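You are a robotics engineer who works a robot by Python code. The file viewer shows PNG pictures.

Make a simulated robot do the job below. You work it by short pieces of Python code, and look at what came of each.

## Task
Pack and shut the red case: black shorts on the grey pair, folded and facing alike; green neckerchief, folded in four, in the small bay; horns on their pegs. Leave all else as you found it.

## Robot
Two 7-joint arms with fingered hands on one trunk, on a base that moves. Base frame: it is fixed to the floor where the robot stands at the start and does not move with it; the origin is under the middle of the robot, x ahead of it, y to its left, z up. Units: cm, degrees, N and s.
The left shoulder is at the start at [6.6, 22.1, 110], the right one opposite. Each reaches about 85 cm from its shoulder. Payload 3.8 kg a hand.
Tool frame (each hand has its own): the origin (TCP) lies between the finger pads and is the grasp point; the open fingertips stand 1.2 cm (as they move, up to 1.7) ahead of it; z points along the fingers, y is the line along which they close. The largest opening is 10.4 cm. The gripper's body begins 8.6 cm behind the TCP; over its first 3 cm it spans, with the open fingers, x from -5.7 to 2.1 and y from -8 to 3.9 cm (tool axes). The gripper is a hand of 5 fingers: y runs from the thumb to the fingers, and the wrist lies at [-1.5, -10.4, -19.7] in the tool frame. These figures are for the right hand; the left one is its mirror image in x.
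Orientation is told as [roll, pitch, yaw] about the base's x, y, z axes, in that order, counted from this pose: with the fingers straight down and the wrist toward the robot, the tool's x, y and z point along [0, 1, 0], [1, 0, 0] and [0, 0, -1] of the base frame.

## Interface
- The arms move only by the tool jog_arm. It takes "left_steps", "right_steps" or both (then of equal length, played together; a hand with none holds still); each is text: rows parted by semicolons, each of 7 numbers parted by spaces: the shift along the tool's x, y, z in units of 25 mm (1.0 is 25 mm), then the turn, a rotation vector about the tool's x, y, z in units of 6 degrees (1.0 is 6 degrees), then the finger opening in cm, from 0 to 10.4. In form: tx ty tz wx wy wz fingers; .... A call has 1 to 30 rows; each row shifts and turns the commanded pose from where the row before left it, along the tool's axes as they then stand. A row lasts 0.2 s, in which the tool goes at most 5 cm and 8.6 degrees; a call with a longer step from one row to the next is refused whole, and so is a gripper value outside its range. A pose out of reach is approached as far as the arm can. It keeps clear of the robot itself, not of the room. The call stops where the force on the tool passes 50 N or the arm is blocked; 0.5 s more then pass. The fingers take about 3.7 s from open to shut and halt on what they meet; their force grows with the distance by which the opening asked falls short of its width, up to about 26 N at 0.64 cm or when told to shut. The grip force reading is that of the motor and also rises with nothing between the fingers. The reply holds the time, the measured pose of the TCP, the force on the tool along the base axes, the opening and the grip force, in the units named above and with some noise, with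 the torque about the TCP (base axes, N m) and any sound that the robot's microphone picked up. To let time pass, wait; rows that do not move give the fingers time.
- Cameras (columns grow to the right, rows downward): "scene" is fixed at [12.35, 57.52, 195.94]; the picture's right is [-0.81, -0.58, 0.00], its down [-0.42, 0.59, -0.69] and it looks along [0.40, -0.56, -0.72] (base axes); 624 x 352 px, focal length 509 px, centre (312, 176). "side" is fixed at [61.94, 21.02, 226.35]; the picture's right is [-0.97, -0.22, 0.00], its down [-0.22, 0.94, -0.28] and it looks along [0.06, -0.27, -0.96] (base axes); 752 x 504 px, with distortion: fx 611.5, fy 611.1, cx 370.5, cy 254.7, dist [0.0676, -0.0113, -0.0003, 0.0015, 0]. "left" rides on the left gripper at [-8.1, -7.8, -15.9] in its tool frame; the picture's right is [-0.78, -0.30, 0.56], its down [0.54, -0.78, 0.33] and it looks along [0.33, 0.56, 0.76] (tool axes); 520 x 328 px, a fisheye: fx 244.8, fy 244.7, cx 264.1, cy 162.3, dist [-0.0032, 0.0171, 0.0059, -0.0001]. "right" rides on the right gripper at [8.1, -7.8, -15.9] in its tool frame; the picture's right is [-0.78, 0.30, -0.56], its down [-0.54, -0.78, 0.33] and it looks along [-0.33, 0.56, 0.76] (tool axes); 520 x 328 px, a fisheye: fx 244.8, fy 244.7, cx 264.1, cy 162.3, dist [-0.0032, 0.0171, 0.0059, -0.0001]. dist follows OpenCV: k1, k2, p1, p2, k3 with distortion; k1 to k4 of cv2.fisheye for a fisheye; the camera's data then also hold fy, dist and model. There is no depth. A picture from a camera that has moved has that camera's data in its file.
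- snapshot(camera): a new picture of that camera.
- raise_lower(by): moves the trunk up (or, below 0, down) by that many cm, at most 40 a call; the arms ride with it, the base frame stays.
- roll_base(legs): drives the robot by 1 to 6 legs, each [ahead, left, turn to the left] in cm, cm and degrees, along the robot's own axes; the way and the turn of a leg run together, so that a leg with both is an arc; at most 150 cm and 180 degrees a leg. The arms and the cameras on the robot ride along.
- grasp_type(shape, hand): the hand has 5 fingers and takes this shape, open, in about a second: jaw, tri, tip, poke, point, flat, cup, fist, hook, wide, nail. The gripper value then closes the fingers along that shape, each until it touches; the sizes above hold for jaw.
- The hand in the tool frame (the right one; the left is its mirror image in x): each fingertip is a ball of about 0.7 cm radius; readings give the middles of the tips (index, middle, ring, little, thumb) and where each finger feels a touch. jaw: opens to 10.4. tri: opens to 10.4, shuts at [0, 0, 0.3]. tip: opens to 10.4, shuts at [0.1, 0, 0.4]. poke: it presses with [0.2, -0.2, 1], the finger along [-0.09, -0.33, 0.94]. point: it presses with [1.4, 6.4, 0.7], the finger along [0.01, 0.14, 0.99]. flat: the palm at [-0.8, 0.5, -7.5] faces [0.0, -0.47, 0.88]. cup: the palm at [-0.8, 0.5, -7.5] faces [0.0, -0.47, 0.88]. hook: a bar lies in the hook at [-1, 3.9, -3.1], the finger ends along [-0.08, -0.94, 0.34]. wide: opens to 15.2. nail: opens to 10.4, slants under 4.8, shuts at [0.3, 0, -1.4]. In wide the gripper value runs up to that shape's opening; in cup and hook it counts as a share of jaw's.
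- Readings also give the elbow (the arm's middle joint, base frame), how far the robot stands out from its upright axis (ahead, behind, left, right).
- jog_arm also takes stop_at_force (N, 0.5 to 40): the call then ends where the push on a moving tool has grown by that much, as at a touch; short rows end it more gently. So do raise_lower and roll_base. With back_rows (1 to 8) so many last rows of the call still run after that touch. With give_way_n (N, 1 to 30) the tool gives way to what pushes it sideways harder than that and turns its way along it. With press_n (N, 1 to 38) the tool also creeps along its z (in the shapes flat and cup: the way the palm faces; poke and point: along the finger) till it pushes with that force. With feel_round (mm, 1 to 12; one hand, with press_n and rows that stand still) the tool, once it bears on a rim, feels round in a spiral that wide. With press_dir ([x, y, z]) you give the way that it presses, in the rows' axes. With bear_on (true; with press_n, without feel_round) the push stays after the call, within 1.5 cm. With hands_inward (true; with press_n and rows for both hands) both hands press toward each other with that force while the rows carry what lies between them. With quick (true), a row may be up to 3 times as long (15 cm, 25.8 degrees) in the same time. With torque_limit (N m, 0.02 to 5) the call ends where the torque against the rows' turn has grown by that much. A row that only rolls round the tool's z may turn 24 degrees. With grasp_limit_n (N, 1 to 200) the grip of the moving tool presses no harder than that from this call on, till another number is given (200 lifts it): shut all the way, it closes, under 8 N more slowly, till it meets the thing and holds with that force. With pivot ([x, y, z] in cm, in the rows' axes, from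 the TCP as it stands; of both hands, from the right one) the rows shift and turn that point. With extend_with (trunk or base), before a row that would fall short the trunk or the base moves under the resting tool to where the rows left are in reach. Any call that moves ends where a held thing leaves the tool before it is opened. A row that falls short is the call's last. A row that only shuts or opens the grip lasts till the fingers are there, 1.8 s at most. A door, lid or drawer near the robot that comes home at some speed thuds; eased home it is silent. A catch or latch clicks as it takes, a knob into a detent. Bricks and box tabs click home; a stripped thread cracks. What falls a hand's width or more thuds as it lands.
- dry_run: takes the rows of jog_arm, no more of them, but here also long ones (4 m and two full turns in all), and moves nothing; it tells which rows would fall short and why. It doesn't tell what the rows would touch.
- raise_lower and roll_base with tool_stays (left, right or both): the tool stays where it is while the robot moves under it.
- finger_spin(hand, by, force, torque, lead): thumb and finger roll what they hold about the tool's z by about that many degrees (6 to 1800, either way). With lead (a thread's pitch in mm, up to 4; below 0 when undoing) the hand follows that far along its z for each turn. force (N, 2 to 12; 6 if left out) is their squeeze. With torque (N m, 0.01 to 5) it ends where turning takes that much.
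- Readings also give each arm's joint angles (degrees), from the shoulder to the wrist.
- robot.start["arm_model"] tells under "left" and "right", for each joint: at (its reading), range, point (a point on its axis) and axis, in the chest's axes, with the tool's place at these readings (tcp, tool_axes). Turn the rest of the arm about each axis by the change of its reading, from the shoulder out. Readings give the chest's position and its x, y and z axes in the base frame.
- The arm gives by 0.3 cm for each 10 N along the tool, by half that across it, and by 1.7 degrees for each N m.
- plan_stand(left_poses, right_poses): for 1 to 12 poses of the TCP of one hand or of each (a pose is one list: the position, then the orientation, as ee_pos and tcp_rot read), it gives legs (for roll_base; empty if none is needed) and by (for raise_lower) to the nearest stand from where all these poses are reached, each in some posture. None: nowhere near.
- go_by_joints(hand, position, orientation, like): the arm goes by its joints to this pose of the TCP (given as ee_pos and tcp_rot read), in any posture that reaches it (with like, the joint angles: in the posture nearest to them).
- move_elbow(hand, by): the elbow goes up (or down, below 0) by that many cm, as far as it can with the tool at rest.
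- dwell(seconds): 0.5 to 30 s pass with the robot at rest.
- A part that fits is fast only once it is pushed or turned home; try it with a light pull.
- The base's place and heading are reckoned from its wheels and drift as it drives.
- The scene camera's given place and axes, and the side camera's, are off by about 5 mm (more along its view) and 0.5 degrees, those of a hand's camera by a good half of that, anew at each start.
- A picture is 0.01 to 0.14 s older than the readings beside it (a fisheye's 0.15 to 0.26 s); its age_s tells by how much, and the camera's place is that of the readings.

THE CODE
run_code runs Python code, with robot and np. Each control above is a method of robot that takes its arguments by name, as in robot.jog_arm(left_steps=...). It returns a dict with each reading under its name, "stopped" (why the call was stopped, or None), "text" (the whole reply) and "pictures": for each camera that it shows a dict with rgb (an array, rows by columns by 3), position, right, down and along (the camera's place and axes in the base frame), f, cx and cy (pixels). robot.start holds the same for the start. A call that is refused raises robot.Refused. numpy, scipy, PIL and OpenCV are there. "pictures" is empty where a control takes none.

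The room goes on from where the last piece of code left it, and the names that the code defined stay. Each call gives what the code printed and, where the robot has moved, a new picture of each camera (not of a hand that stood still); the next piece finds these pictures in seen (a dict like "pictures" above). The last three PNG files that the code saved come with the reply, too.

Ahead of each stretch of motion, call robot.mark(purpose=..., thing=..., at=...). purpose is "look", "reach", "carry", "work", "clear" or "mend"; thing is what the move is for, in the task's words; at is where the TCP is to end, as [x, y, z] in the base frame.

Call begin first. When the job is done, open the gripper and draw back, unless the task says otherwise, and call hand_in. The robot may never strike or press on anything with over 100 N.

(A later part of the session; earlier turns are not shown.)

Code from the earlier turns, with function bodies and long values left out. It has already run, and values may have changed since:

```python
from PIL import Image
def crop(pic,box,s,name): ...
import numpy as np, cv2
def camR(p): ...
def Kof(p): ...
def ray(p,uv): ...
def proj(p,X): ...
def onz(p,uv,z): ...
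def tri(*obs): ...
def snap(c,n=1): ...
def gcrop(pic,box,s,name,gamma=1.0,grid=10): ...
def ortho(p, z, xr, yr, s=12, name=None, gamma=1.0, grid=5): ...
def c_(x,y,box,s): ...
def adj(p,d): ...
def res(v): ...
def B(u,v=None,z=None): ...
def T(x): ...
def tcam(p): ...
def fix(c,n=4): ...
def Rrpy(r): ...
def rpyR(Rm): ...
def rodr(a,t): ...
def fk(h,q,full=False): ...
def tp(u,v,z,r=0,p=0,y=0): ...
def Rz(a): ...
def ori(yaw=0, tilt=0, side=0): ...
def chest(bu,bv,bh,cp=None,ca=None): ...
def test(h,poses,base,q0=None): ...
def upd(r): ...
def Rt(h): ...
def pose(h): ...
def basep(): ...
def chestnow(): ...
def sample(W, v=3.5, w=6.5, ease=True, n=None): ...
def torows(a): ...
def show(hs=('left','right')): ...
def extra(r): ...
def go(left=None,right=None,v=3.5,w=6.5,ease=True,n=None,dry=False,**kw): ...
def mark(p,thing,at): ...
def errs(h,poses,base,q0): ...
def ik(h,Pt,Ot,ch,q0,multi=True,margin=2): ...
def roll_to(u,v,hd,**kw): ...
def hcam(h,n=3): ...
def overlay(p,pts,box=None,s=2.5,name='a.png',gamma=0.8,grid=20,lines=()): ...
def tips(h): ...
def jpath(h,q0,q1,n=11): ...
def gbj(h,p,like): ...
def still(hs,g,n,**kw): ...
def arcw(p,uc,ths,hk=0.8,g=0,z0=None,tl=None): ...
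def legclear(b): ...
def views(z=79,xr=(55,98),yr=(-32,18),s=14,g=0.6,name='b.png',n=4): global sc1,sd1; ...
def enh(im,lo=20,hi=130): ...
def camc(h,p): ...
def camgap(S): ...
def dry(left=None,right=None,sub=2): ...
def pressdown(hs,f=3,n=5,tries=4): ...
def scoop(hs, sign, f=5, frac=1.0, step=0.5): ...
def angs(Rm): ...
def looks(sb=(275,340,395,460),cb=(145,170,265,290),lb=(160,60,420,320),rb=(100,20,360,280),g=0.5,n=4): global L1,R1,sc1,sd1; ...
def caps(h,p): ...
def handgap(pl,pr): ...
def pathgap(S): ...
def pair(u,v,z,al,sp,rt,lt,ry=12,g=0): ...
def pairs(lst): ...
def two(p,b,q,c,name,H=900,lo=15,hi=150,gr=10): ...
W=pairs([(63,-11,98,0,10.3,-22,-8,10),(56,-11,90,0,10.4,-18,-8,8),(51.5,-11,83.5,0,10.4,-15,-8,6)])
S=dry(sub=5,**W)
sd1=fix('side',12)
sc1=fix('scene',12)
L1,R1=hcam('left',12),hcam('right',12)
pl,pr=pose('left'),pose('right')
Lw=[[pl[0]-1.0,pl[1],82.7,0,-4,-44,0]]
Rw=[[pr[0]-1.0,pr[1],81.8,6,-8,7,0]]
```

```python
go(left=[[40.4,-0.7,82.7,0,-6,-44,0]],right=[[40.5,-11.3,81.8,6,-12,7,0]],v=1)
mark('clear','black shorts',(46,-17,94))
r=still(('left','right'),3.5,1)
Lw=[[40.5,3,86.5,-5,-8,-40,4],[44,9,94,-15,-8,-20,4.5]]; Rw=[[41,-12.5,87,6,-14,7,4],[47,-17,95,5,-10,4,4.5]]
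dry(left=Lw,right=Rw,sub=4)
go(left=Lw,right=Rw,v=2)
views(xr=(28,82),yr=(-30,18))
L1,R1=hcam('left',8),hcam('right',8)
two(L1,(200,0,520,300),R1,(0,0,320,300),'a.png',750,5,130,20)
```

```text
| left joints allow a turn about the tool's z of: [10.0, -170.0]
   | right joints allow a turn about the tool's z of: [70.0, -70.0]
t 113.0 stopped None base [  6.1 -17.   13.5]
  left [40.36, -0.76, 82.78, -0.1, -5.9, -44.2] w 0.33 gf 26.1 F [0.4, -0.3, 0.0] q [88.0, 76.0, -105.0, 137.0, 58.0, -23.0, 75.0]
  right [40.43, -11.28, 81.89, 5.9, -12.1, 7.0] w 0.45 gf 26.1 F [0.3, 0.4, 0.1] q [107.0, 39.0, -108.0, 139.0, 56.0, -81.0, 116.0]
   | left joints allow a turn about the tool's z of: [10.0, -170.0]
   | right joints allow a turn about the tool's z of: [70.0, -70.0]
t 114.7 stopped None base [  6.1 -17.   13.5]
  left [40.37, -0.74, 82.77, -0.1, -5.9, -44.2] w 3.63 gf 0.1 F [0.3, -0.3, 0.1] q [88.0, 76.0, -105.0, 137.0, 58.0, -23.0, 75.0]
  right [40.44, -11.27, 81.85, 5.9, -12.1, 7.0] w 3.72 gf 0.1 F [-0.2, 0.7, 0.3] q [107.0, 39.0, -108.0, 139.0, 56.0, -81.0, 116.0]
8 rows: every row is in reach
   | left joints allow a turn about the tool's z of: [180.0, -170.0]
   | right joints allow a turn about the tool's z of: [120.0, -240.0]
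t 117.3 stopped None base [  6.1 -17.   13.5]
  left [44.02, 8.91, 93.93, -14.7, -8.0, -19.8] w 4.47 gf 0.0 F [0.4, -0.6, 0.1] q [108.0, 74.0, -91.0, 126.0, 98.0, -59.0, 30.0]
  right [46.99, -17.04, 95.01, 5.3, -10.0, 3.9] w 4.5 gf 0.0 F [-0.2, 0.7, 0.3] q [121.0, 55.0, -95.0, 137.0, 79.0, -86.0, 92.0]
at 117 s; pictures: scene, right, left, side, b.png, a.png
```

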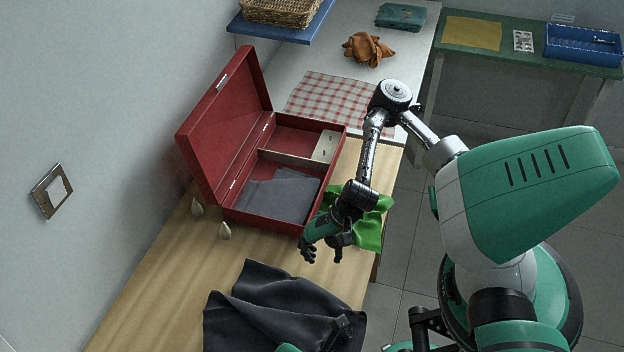

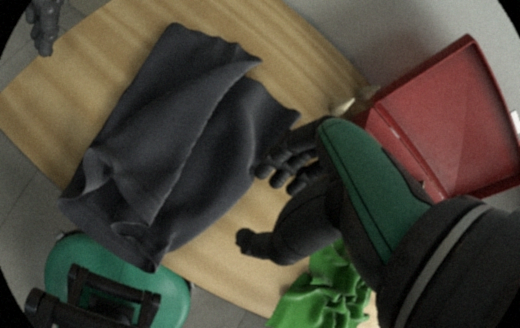

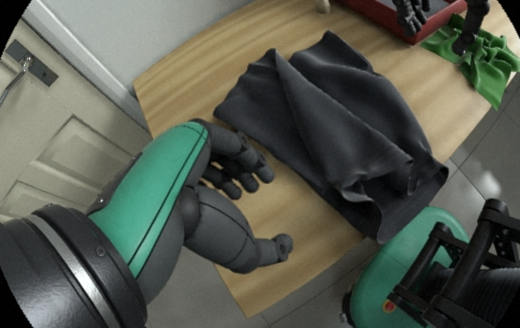

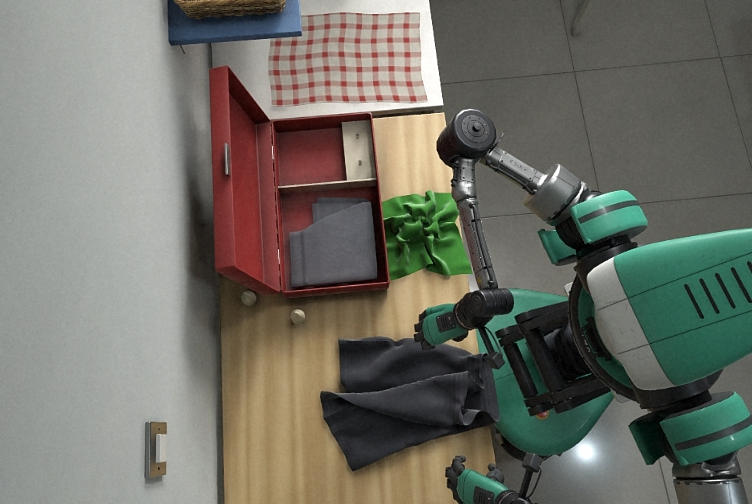

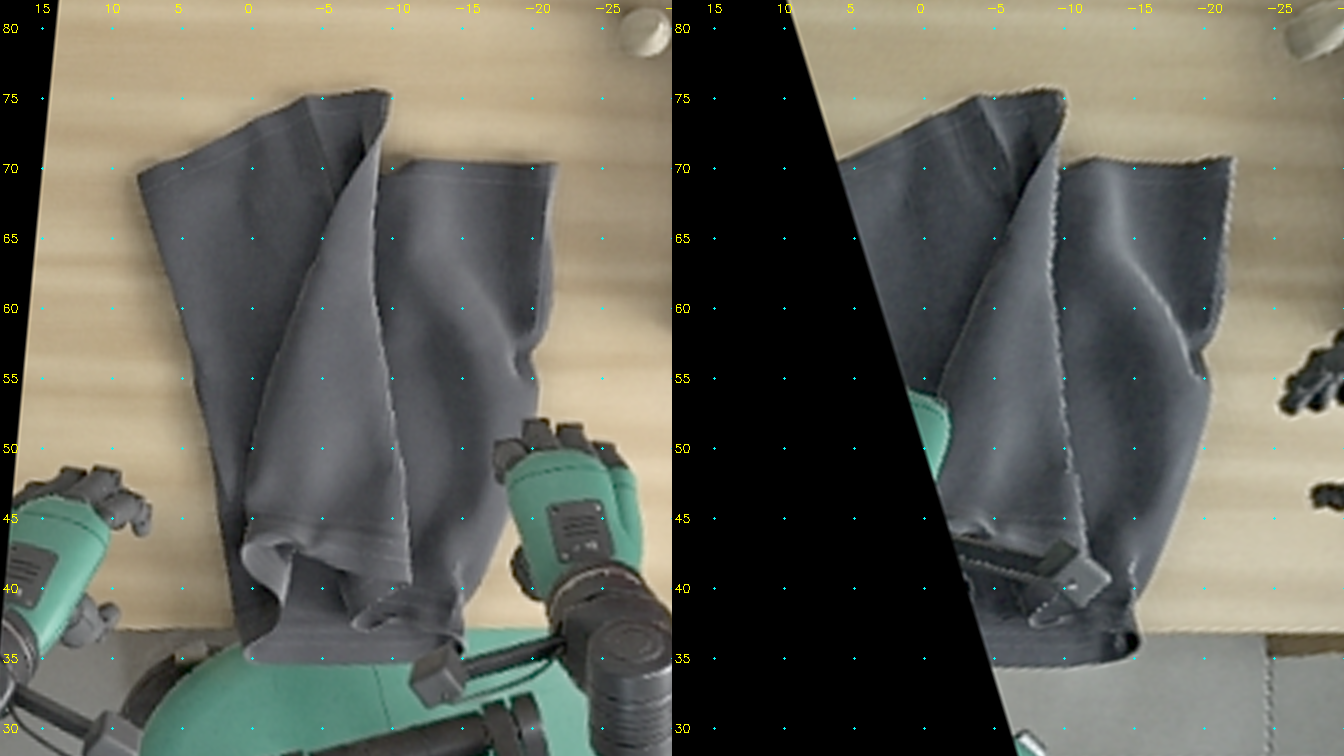

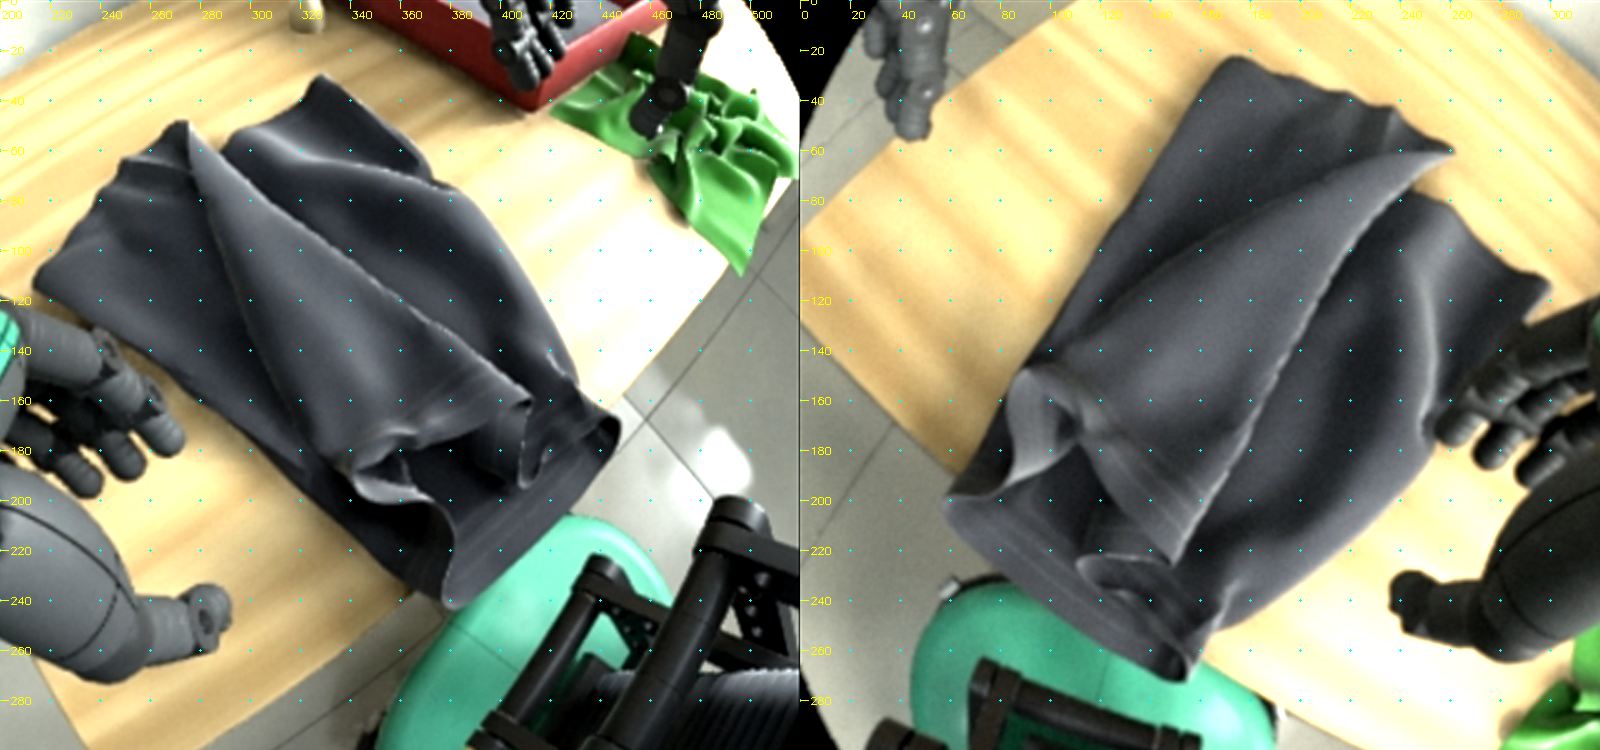

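```python
two(sd1,(425,345,505,445),sc1,(300,282,380,352),'a.png',750,5,120)
two(L1,(320,130,460,255),R1,(50,130,200,280),'b.png',750,5,120,10)
two(L1,(205,20,345,125),R1,(150,10,310,130),'c.png',600,5,120,10)
```

```text
at 117 s; pictures: a.png, b.png, c.png
```

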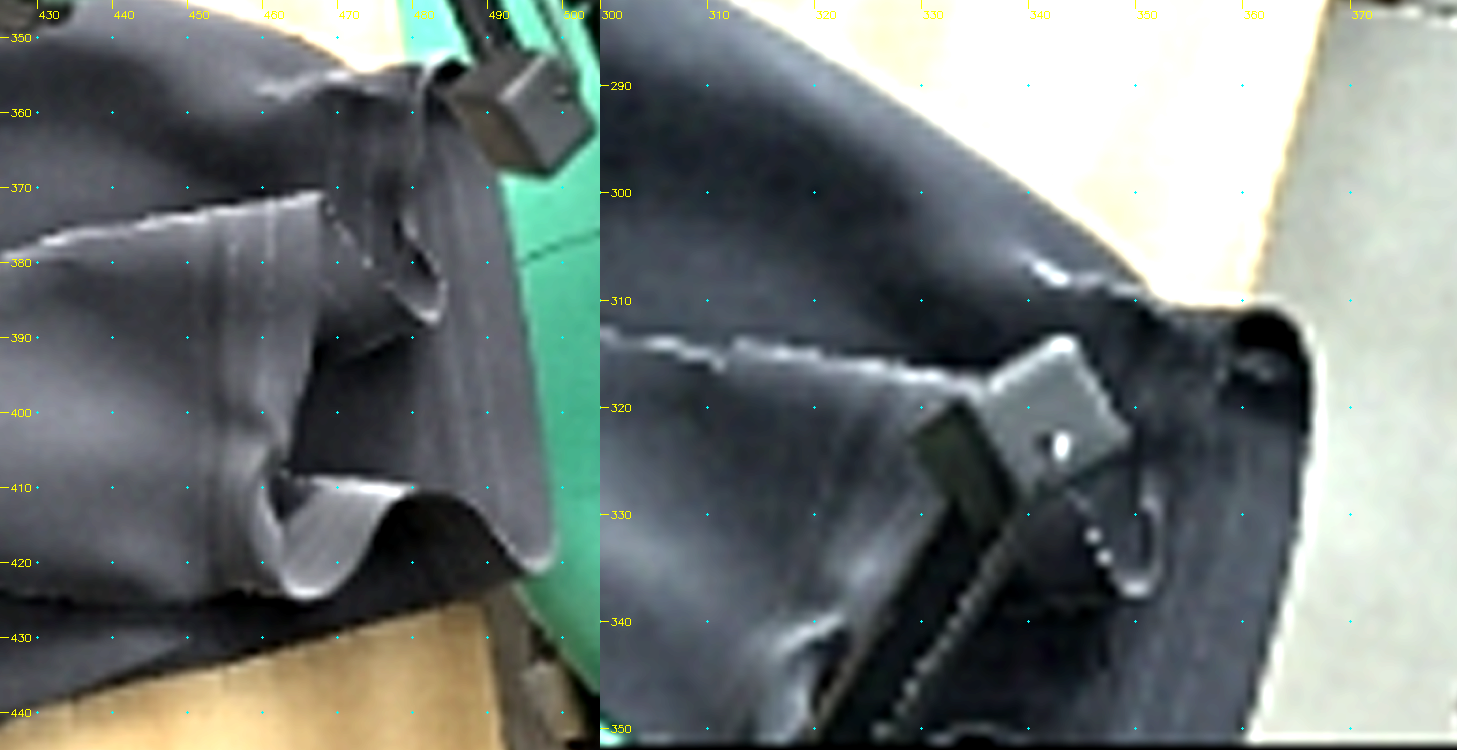

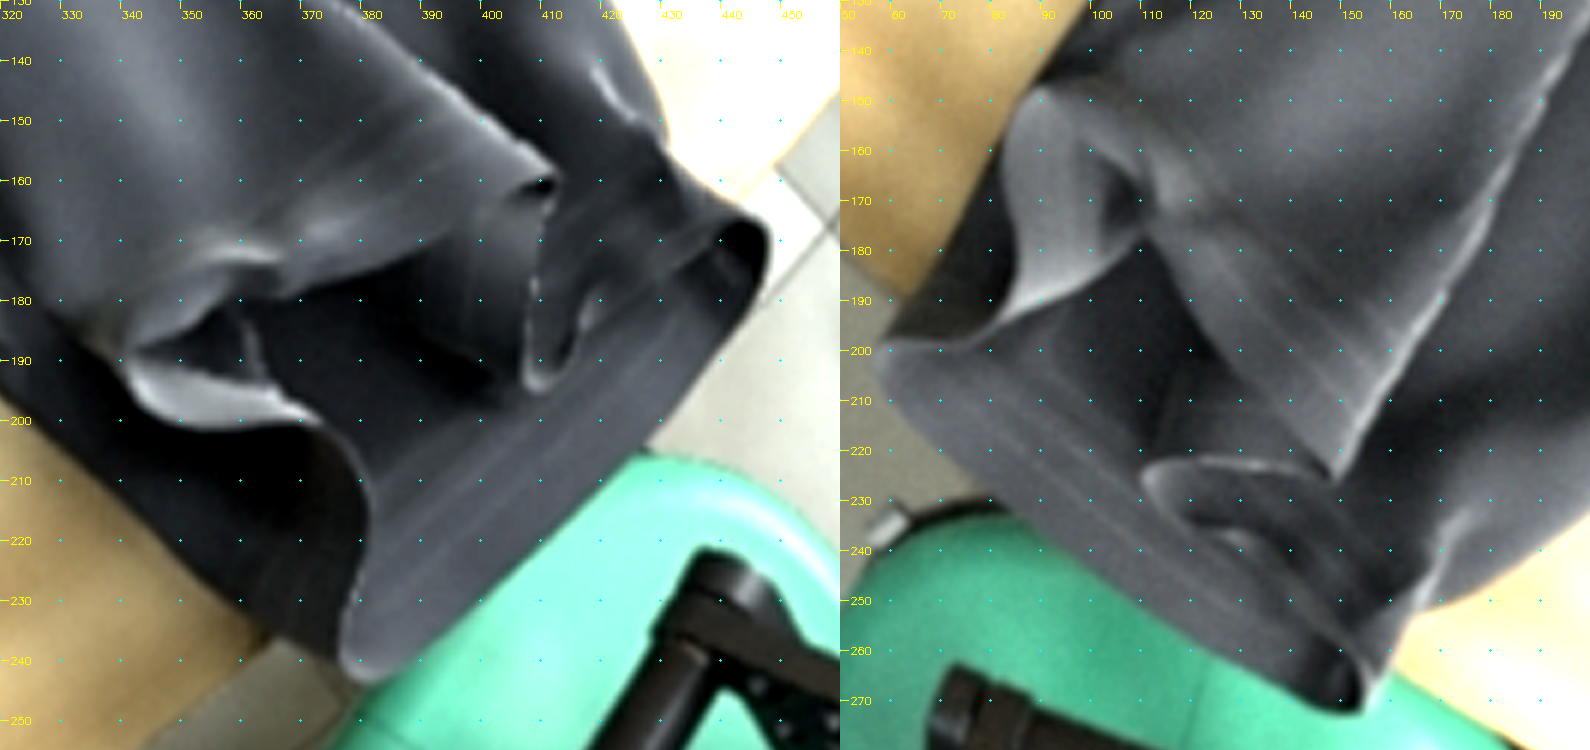

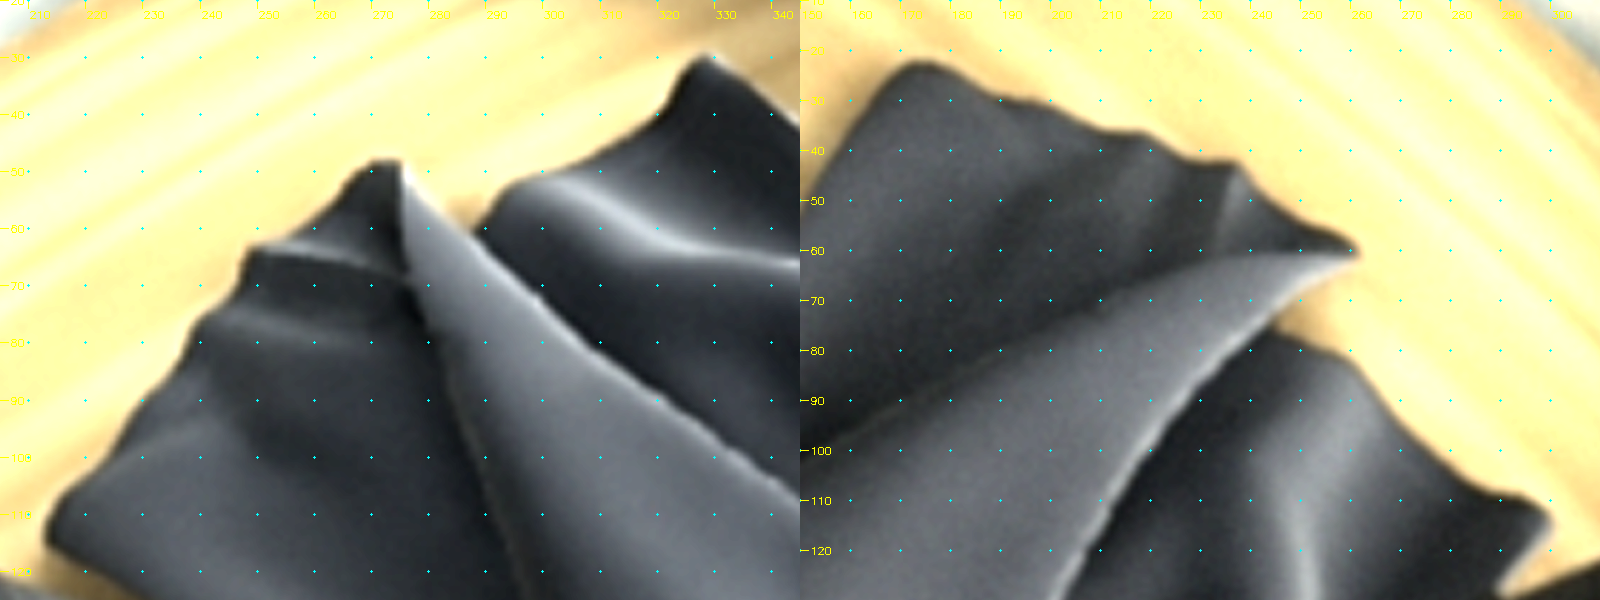

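```python
def tr(**kw):
    cam=dict(sd=sd1,sc=sc1,L=L1,R=R1); return tri(*[(cam[k],v) for k,v in kw.items()])
print('top waist corner',tr(sd=(468,370.7),L=(412.5,159),R=(149,225)))
print('front centre',tr(sd=(482.5,388),sc=(350,337.7),L=(410,195),R=(110.5,226)))
print('back centre',tr(sd=(497,421.5),L=(380,243.5),R=(58.5,199.5)))
print('bottom waist corner',tr(sd=(485,353),sc=(362.5,311),L=(445,167),R=(153,272.5)))
print('pleat',tr(sd=(466,425),L=(341,190),R=(89,147.5)))
print('top hem corner',tr(sd=(320.5,392),sc=(211,290.5),L=(274.5,48),R=(262,61)))
print('bottom hem corner',tr(sd=(338.5,339),sc=(247,258.5),L=(328,29.5),R=(300,114)))
print('top inner corner',tr(sd=(352,470.5),L=(213,113),R=(173,22.5)))
# height profile of the top side seam from side + left
for uv in [(440,375.5),(410,382),(380,389),(350,392),(335,392)]:
    o=[]
    for z in (79,80,81,82,83):
        X=onz(sd1,uv,z); o.append(proj(L1,X).round(0).tolist())
    print(uv,onz(sd1,uv,81).round(1),o)
pts=[onz(sd1,uv,z) for uv in [(468,370.7),(440,375.5),(410,382),(380,389),(350,392),(335,392)] for z in (79,80,81,82,83)]
overlay(L1,pts,(250,20,460,220),5,'a.png',0.5,20);
```

```text
top waist corner (array([ 40.62, -10.9 ,  80.94]), [0.27, 0.31, 0.41])
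front centre (array([37.5 , -6.83, 80.42]), [0.29, 0.09, 0.61, 0.47])
back centre (array([35.67,  0.76, 80.9 ]), [0.09, 0.75, 0.76])
bottom waist corner (array([ 36.03, -14.54,  80.48]), [0.4, 0.14, 0.08, 0.35])
pleat (array([43.45,  0.77, 83.43]), [0.26, 0.18, 0.44])
top hem corner (array([75.37, -9.85, 78.72]), [0.21, 0.35, 0.86, 0.38])
bottom hem corner (array([ 70.11, -21.22,  80.04]), [0.26, 0.15, 0.25, 0.35])
top inner corner (array([69.56,  7.99, 78.71]), [0.23, 0.41, 0.37])
(440, 375.5) [ 47.3 -10.7  81. ] [[378.0, 134.0], [378.0, 130.0], [379.0, 126.0], [379.0, 123.0], [379.0, 119.0]]
(410, 382) [54.4 -9.8 81. ] [[343.0, 107.0], [343.0, 103.0], [343.0, 100.0], [342.0, 96.0], [342.0, 92.0]]
(380, 389) [61.5 -8.9 81. ] [[311.0, 85.0], [310.0, 81.0], [309.0, 78.0], [309.0, 74.0], [308.0, 70.0]]
(350, 392) [68.5 -8.9 81. ] [[287.0, 65.0], [286.0, 61.0], [285.0, 58.0], [284.0, 54.0], [283.0, 50.0]]
(335, 392) [71.9 -9.2 81. ] [[277.0, 56.0], [276.0, 52.0], [275.0, 49.0], [274.0, 45.0], [273.0, 42.0]]
at 117 s; pictures: a.png
```

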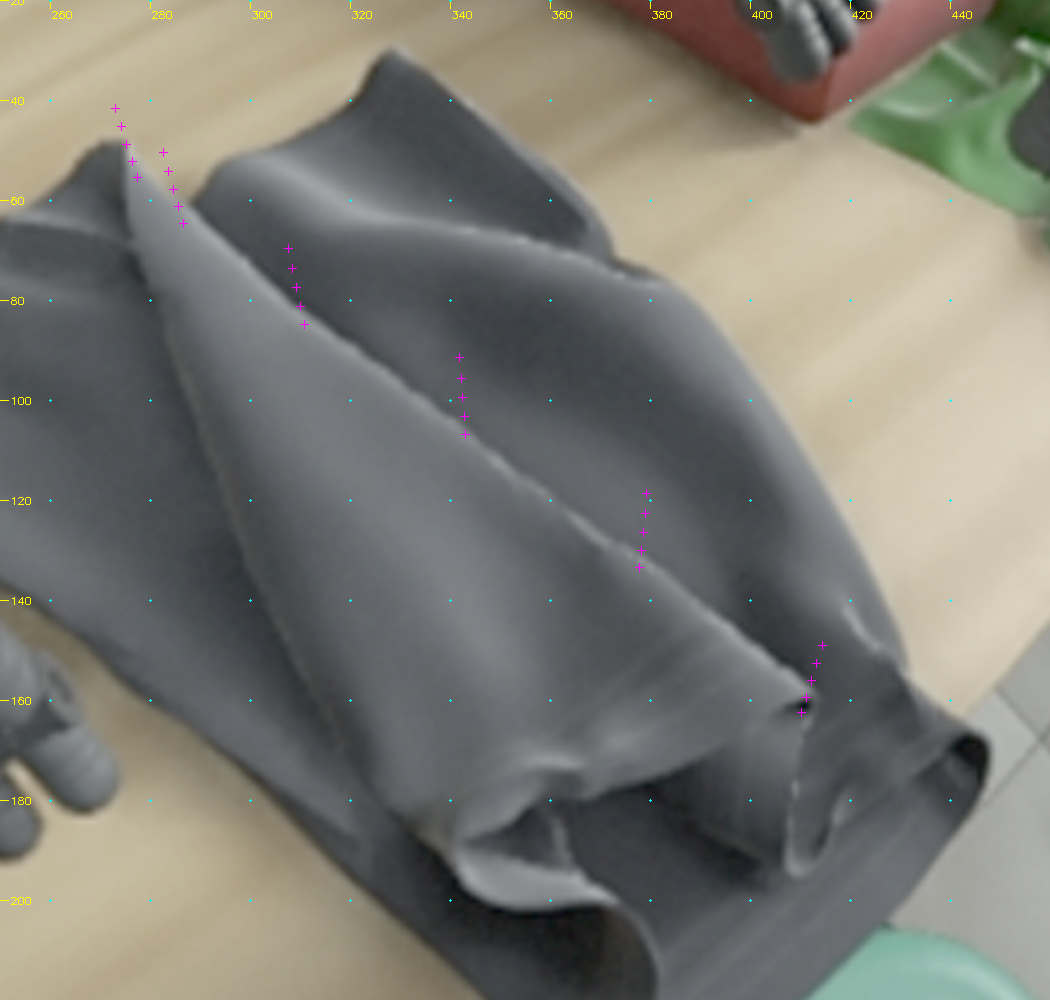

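```python
two(sd1,(310,370,500,440),sd1,(310,370,320,440),'c.png',520,5,120)
ss=[(466,425.5),(455,425),(445,424.5),(432,423),(415,420),(395,415),(370,408)]
pts=[onz(sd1,uv,z) for uv in ss for z in (79,80,81,82,83,84)]
print([onz(sd1,uv,82).round(1).tolist() for uv in ss])
a=enh(overlay(L1,pts,(255,60,400,230),5,None,1,20),5,130); b=enh(overlay(R1,pts,(60,50,230,220),5,None,1,20),5,130); Image.fromarray(np.hstack([a,b])).save('a.png')
```

```text
[[43.0, 0.9, 82.0], [45.4, 0.6, 82.0], [47.7, 0.3, 82.0], [50.6, -0.3, 82.0], [54.3, -1.3, 82.0], [58.7, -2.8, 82.0], [64.2, -4.8, 82.0]]
at 117 s; pictures: c.png, a.png
```

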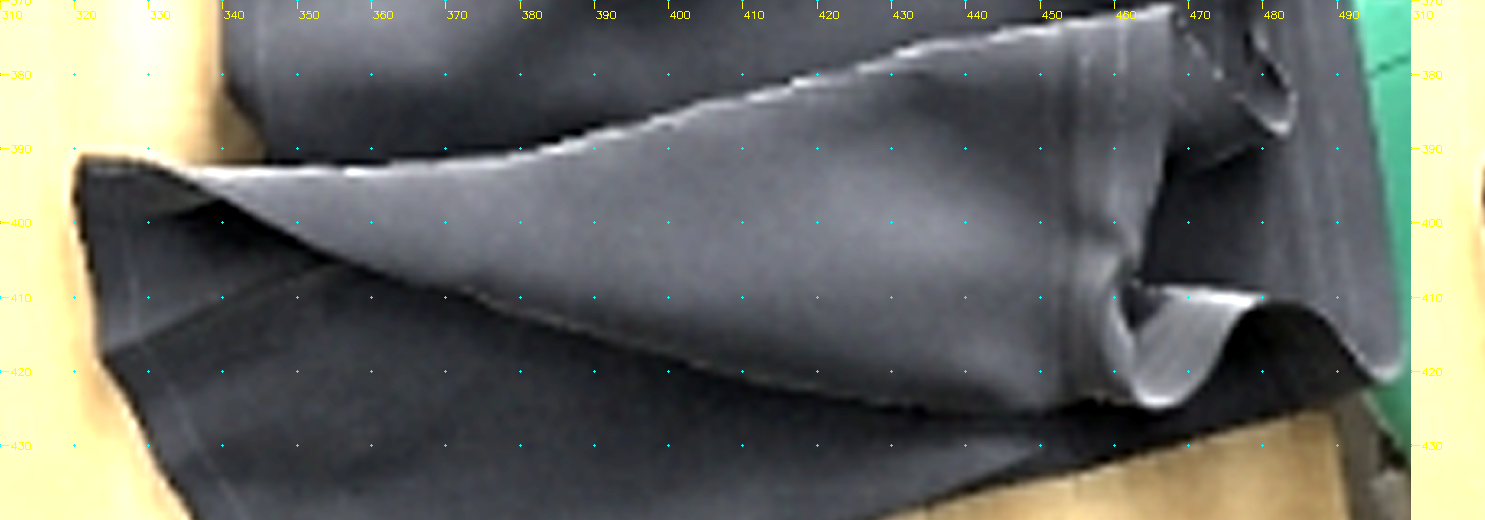

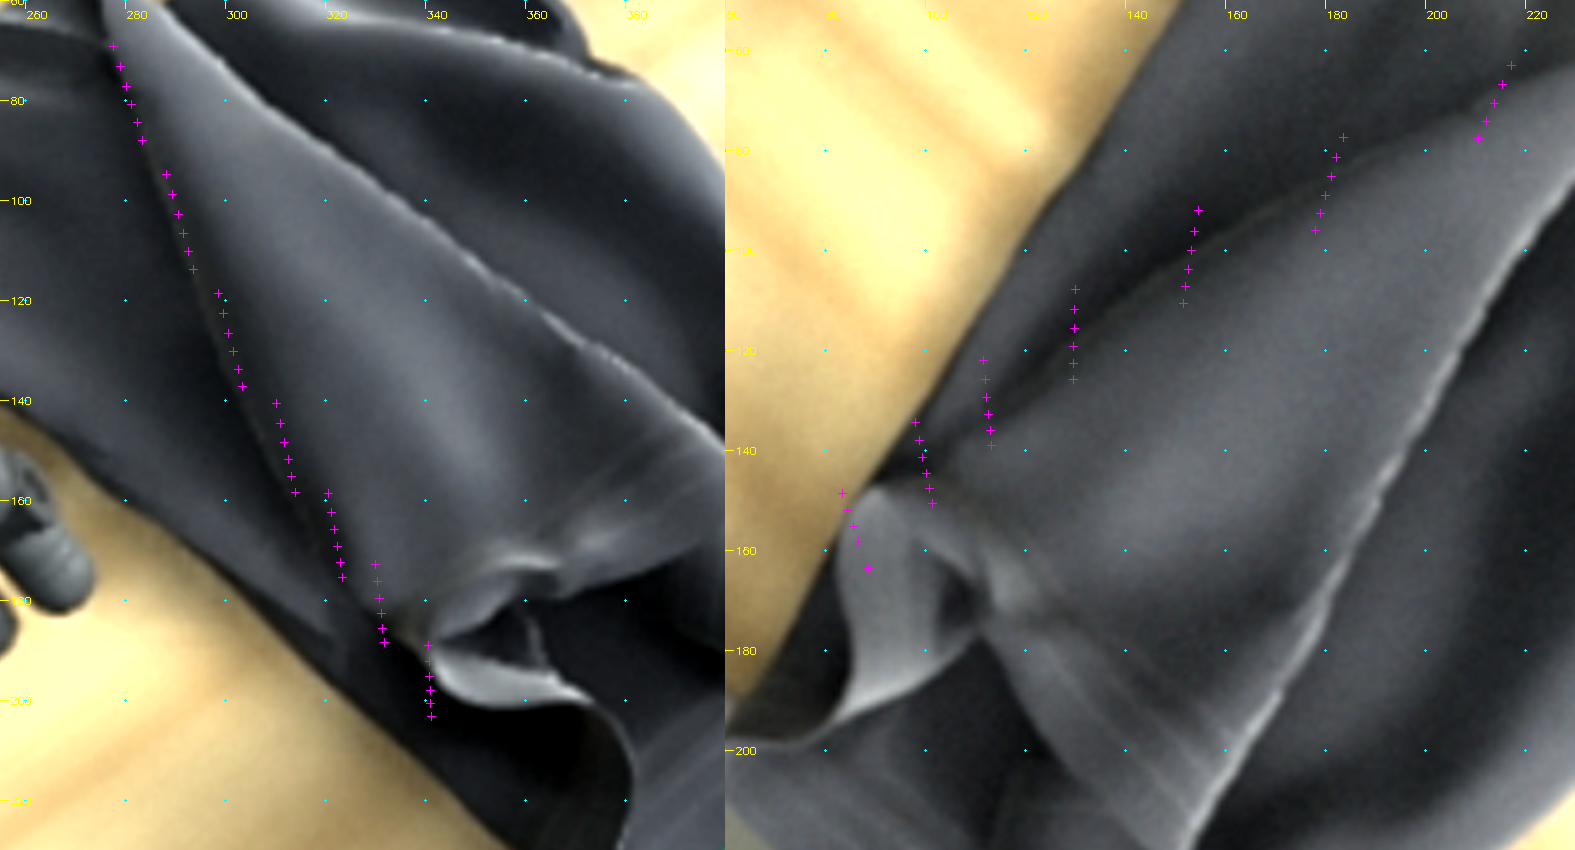

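```python
Lw=[[45,7,89,-55,15,-8,3.8],[45.5,2.6,83.2,-90,40,0,3.8]]
Rw=[[63,-12,91,8,-4,2,4.5],[74.0,-7.9,82.5,8,-1.5,0,4.5]]
L2=[[45.5,-1.5,82.2,-90,40,0,3.8],[41,1,88,-90,30,0,0],[37.5,5,91.5,-90,25,0,0],[37.5,-6,89,-90,-10,0,0],[37.5,-12,82,-90,-25,0,0]]
R2=[[74,-7.9,79,8,-1.5,0,4.5],[72,-3,90,15,0,0,0],[68.5,7,98.5,25,0,0,0],[68,-10,95,15,0,0,0],[67.5,-19.8,81,0,0,0,0]]
S=dry(left=Lw+L2,right=Rw+R2,sub=4); print(pathgap(S))
mark('reach','black shorts',(74,-7.9,79))
go(left=Lw,right=Rw,v=3,w=7)
L1,R1=hcam('left',5),hcam('right',5); sd1=fix('side',4); sc1=fix('scene',4)
Image.fromarray(np.hstack([ortho(R1,78.7,(62,86),(-20,6),26,None,0.6),overlay(L1,list(tips('left'))+[(43.45,0.77,83.2),(45.5,-1.5,82.2),(40.6,-10.9,80.9)],(180,100,400,308),3,None,0.5)])).save('a.png')
pts=list(tips('left'))+list(tips('right'))
overlay(sd1,pts,(290,340,520,504),5,'b.png',0.55,10);
```

```text
28 rows: every row is in reach
(10.8, 'wr', 'wr')
   | left joints allow a turn about the tool's z of: [110.0, -60.0]
   | right joints allow a turn about the tool's z of: [60.0, -80.0]
t 121.3 stopped None base [  6.1 -17.   13.5]
  left [45.45, 2.71, 83.19, -90.2, 39.9, -0.1] w 3.75 gf 0.2 F [0.2, -0.3, 0.2] q [69.0, 57.0, -78.0, 94.0, 153.0, -65.0, -100.0]
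  right [74.08, -8.02, 82.57, 7.8, -1.4, 0.1] w 4.5 gf 0.0 F [0.0, 0.3, 0.4] q [103.0, 23.0, -104.0, 72.0, 62.0, -60.0, 67.0]
at 121 s; pictures: scene, right, left, side, a.png, b.png
```

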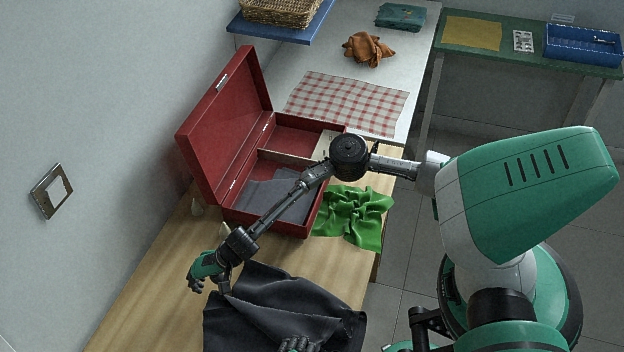

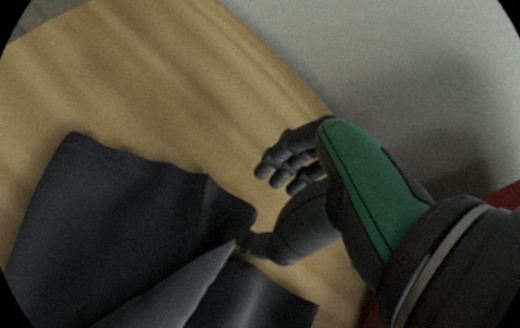

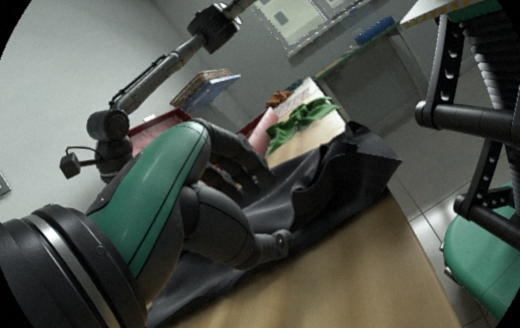

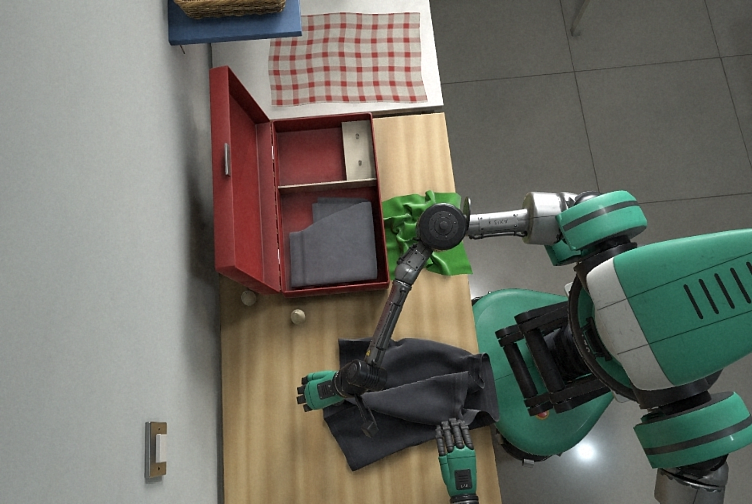

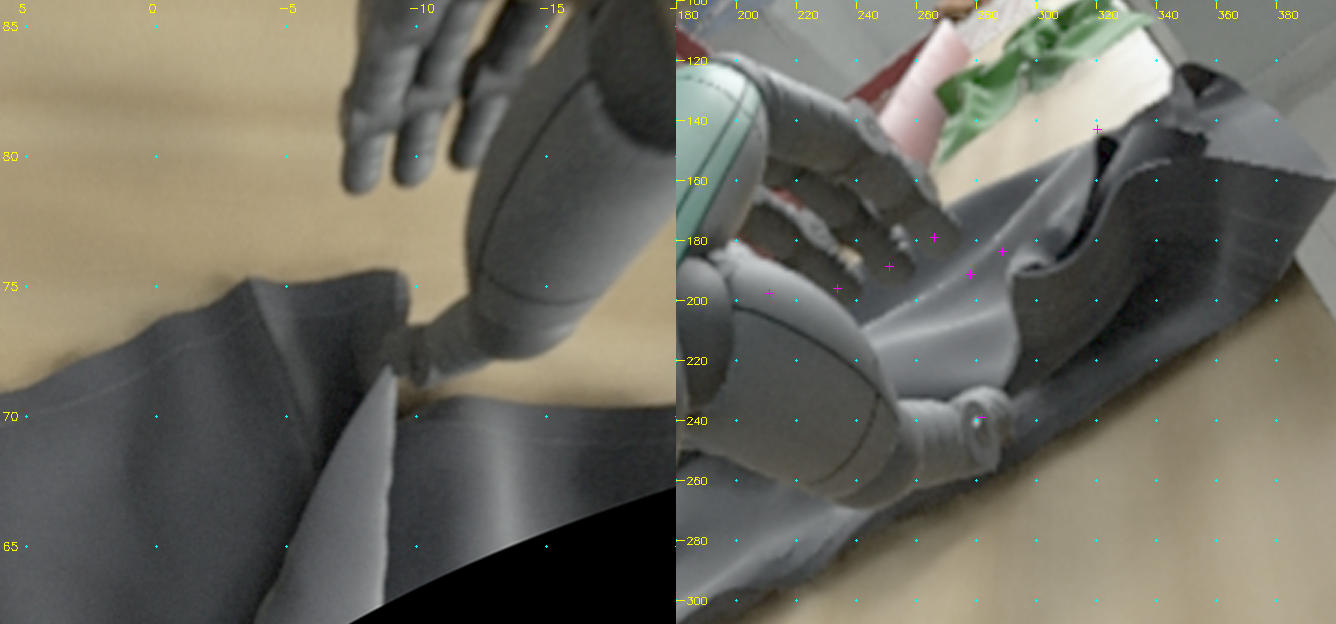

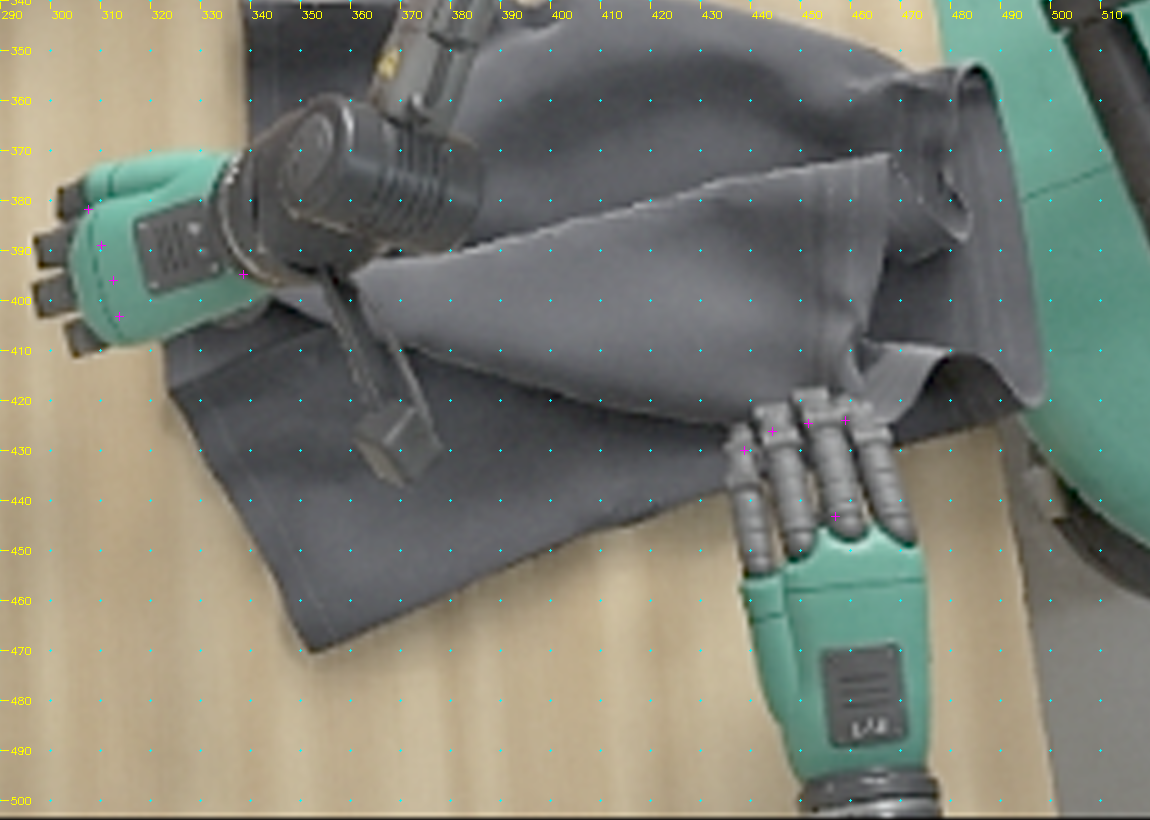

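```python
L1=hcam('left',12)
Image.fromarray(enh(gcrop(L1,(230,110,410,290),5.5,None,1,10),5,130)).save('a.png')
print(tr(L=(293,190),sd=(465,425)),tr(L=(291,231),sd=(452,425.5)),tr(L=(350,152),sd=(484,410.5)),tr(L=(402,160),sd=(497,421.5)),tr(L=(321,145),sd=(468,370.7)),tr(L=(351,121),sd=(485,353)),tr(L=(302,177),sd=(461,405)))
```

```text
(array([43.38,  0.83, 82.58]), [0.1, 0.1]) (array([45.93,  0.76, 79.12]), [0.21, 0.21]) (array([38.11, -1.98, 81.41]), [0.23, 0.23]) (array([34.88,  0.7 , 79.29]), [0.46, 0.46]) (array([ 40.64, -11.19,  80.57]), [0.09, 0.09]) (array([ 35.69, -15.01,  79.74]), [0.12, 0.12]) (array([43.36, -3.63, 81.3 ]), [0.01, 0.01])
at 121 s; pictures: a.png
```

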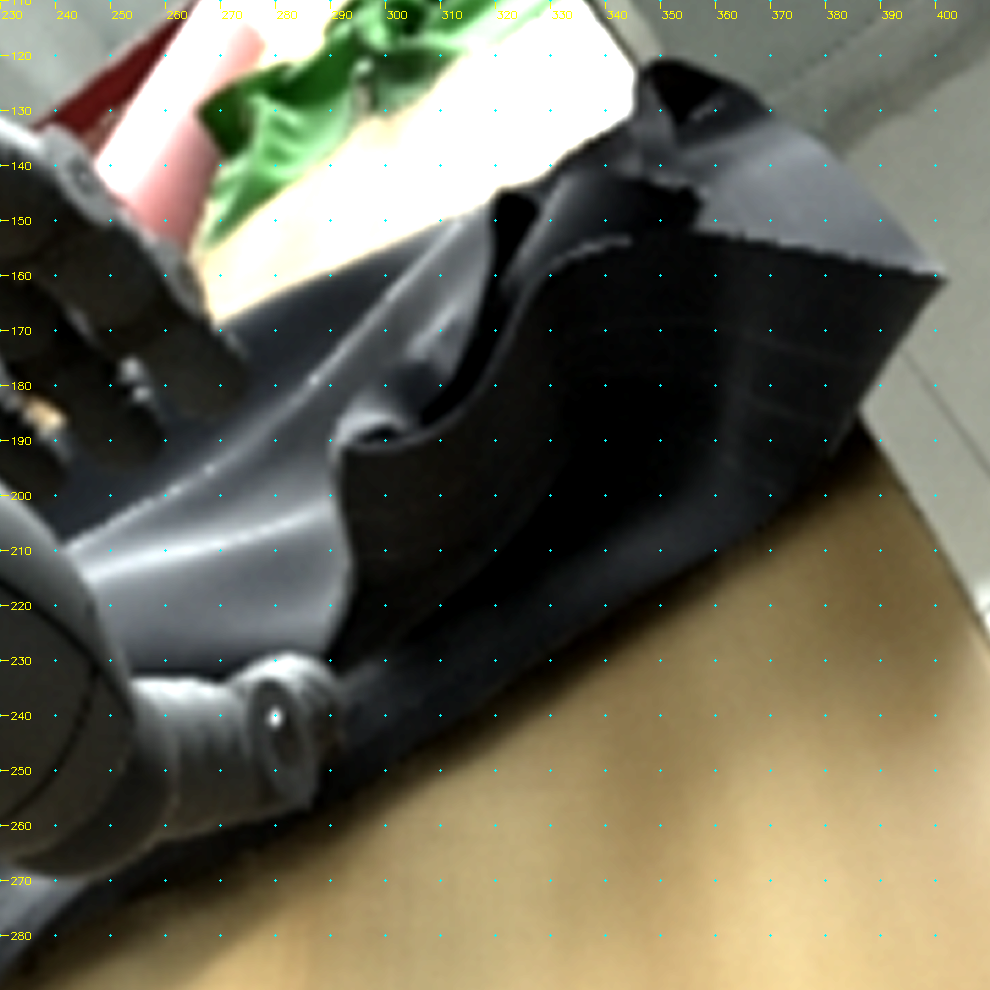

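```python
Lw=[[44.3,2.3,85.3,-55,18,-14,6],[43.6,0.9,84,-24,0,-25,6],[43.6,-0.4,81.4,-22,0,-25,6]]
Rw=[[74,-7.6,82,8,-1.5,0,4.5],[74,-7.4,81,8,-1.5,0,4.5],[74,-7.4,79.9,8,-1.5,0,4.5]]
L2=[[41,0,88,-15,0,-15,0],[37.5,5,91.5,-10,0,-10,0],[37.5,-6,89,-10,-10,10,0],[37.5,-12,82,-10,-10,25,0]]
R2=[[72,-3,90,15,0,0,0],[68.5,7,98.5,25,0,0,0],[68,-10,95,15,0,0,0],[67.5,-19.8,81,0,0,0,0]]
S=dry(left=Lw+L2,right=Rw+R2,sub=4); print(pathgap(S))
go(left=Lw,right=Rw,v=2,w=7.5)
pressdown(('right',),4,6)
L1,R1=hcam('left',5),hcam('right',5); sd1=fix('side',4)
two(L1,(190,110,380,300),R1,(170,120,350,300),'a.png',700,5,130,20)
overlay(sd1,list(tips('left')),(420,370,520,470),8,'b.png',0.55,10);
```

```text
28 rows: left hand would fall short: row 17, 18, 19, 20, 21, 22, 23 (row 17: joint 4 at its end (1 is at the shoulder); short by 0.7 cm and 1.0 degrees; another posture of the arm reaches the last pose; with extend_with the robot looks for a place from which the rows are in reach)
(13.3, 'palm', 'wr')
   | left joints allow a turn about the tool's z of: [10.0, -140.0]
   | right joints allow a turn about the tool's z of: [60.0, -80.0]
t 124.6 stopped None base [  6.1 -17.   13.5]
  left [43.59, -0.46, 81.4, -22.1, -0.0, -25.1] w 6.06 gf 0.1 F [0.5, -0.5, 0.2] q [92.0, 65.0, -102.0, 127.0, 75.0, -33.0, 37.0]
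  right [73.95, -7.39, 79.9, 7.8, -1.5, 0.1] w 4.53 gf 0.0 F [-0.1, 0.9, 0.5] q [100.0, 21.0, -104.0, 69.0, 60.0, -58.0, 68.0]
   | right joints allow a turn about the tool's z of: [60.0, -80.0]
t 128.0 stopped None base [  6.1 -17.   13.5]
  right [73.93, -7.41, 78.95, 7.8, -1.5, 0.2] w 4.38 gf 0.0 F [0.3, 1.1, 3.7] q [99.0, 20.0, -104.0, 69.0, 59.0, -57.0, 68.0]
at 128 s; pictures: scene, right, left, side, a.png, b.png
```

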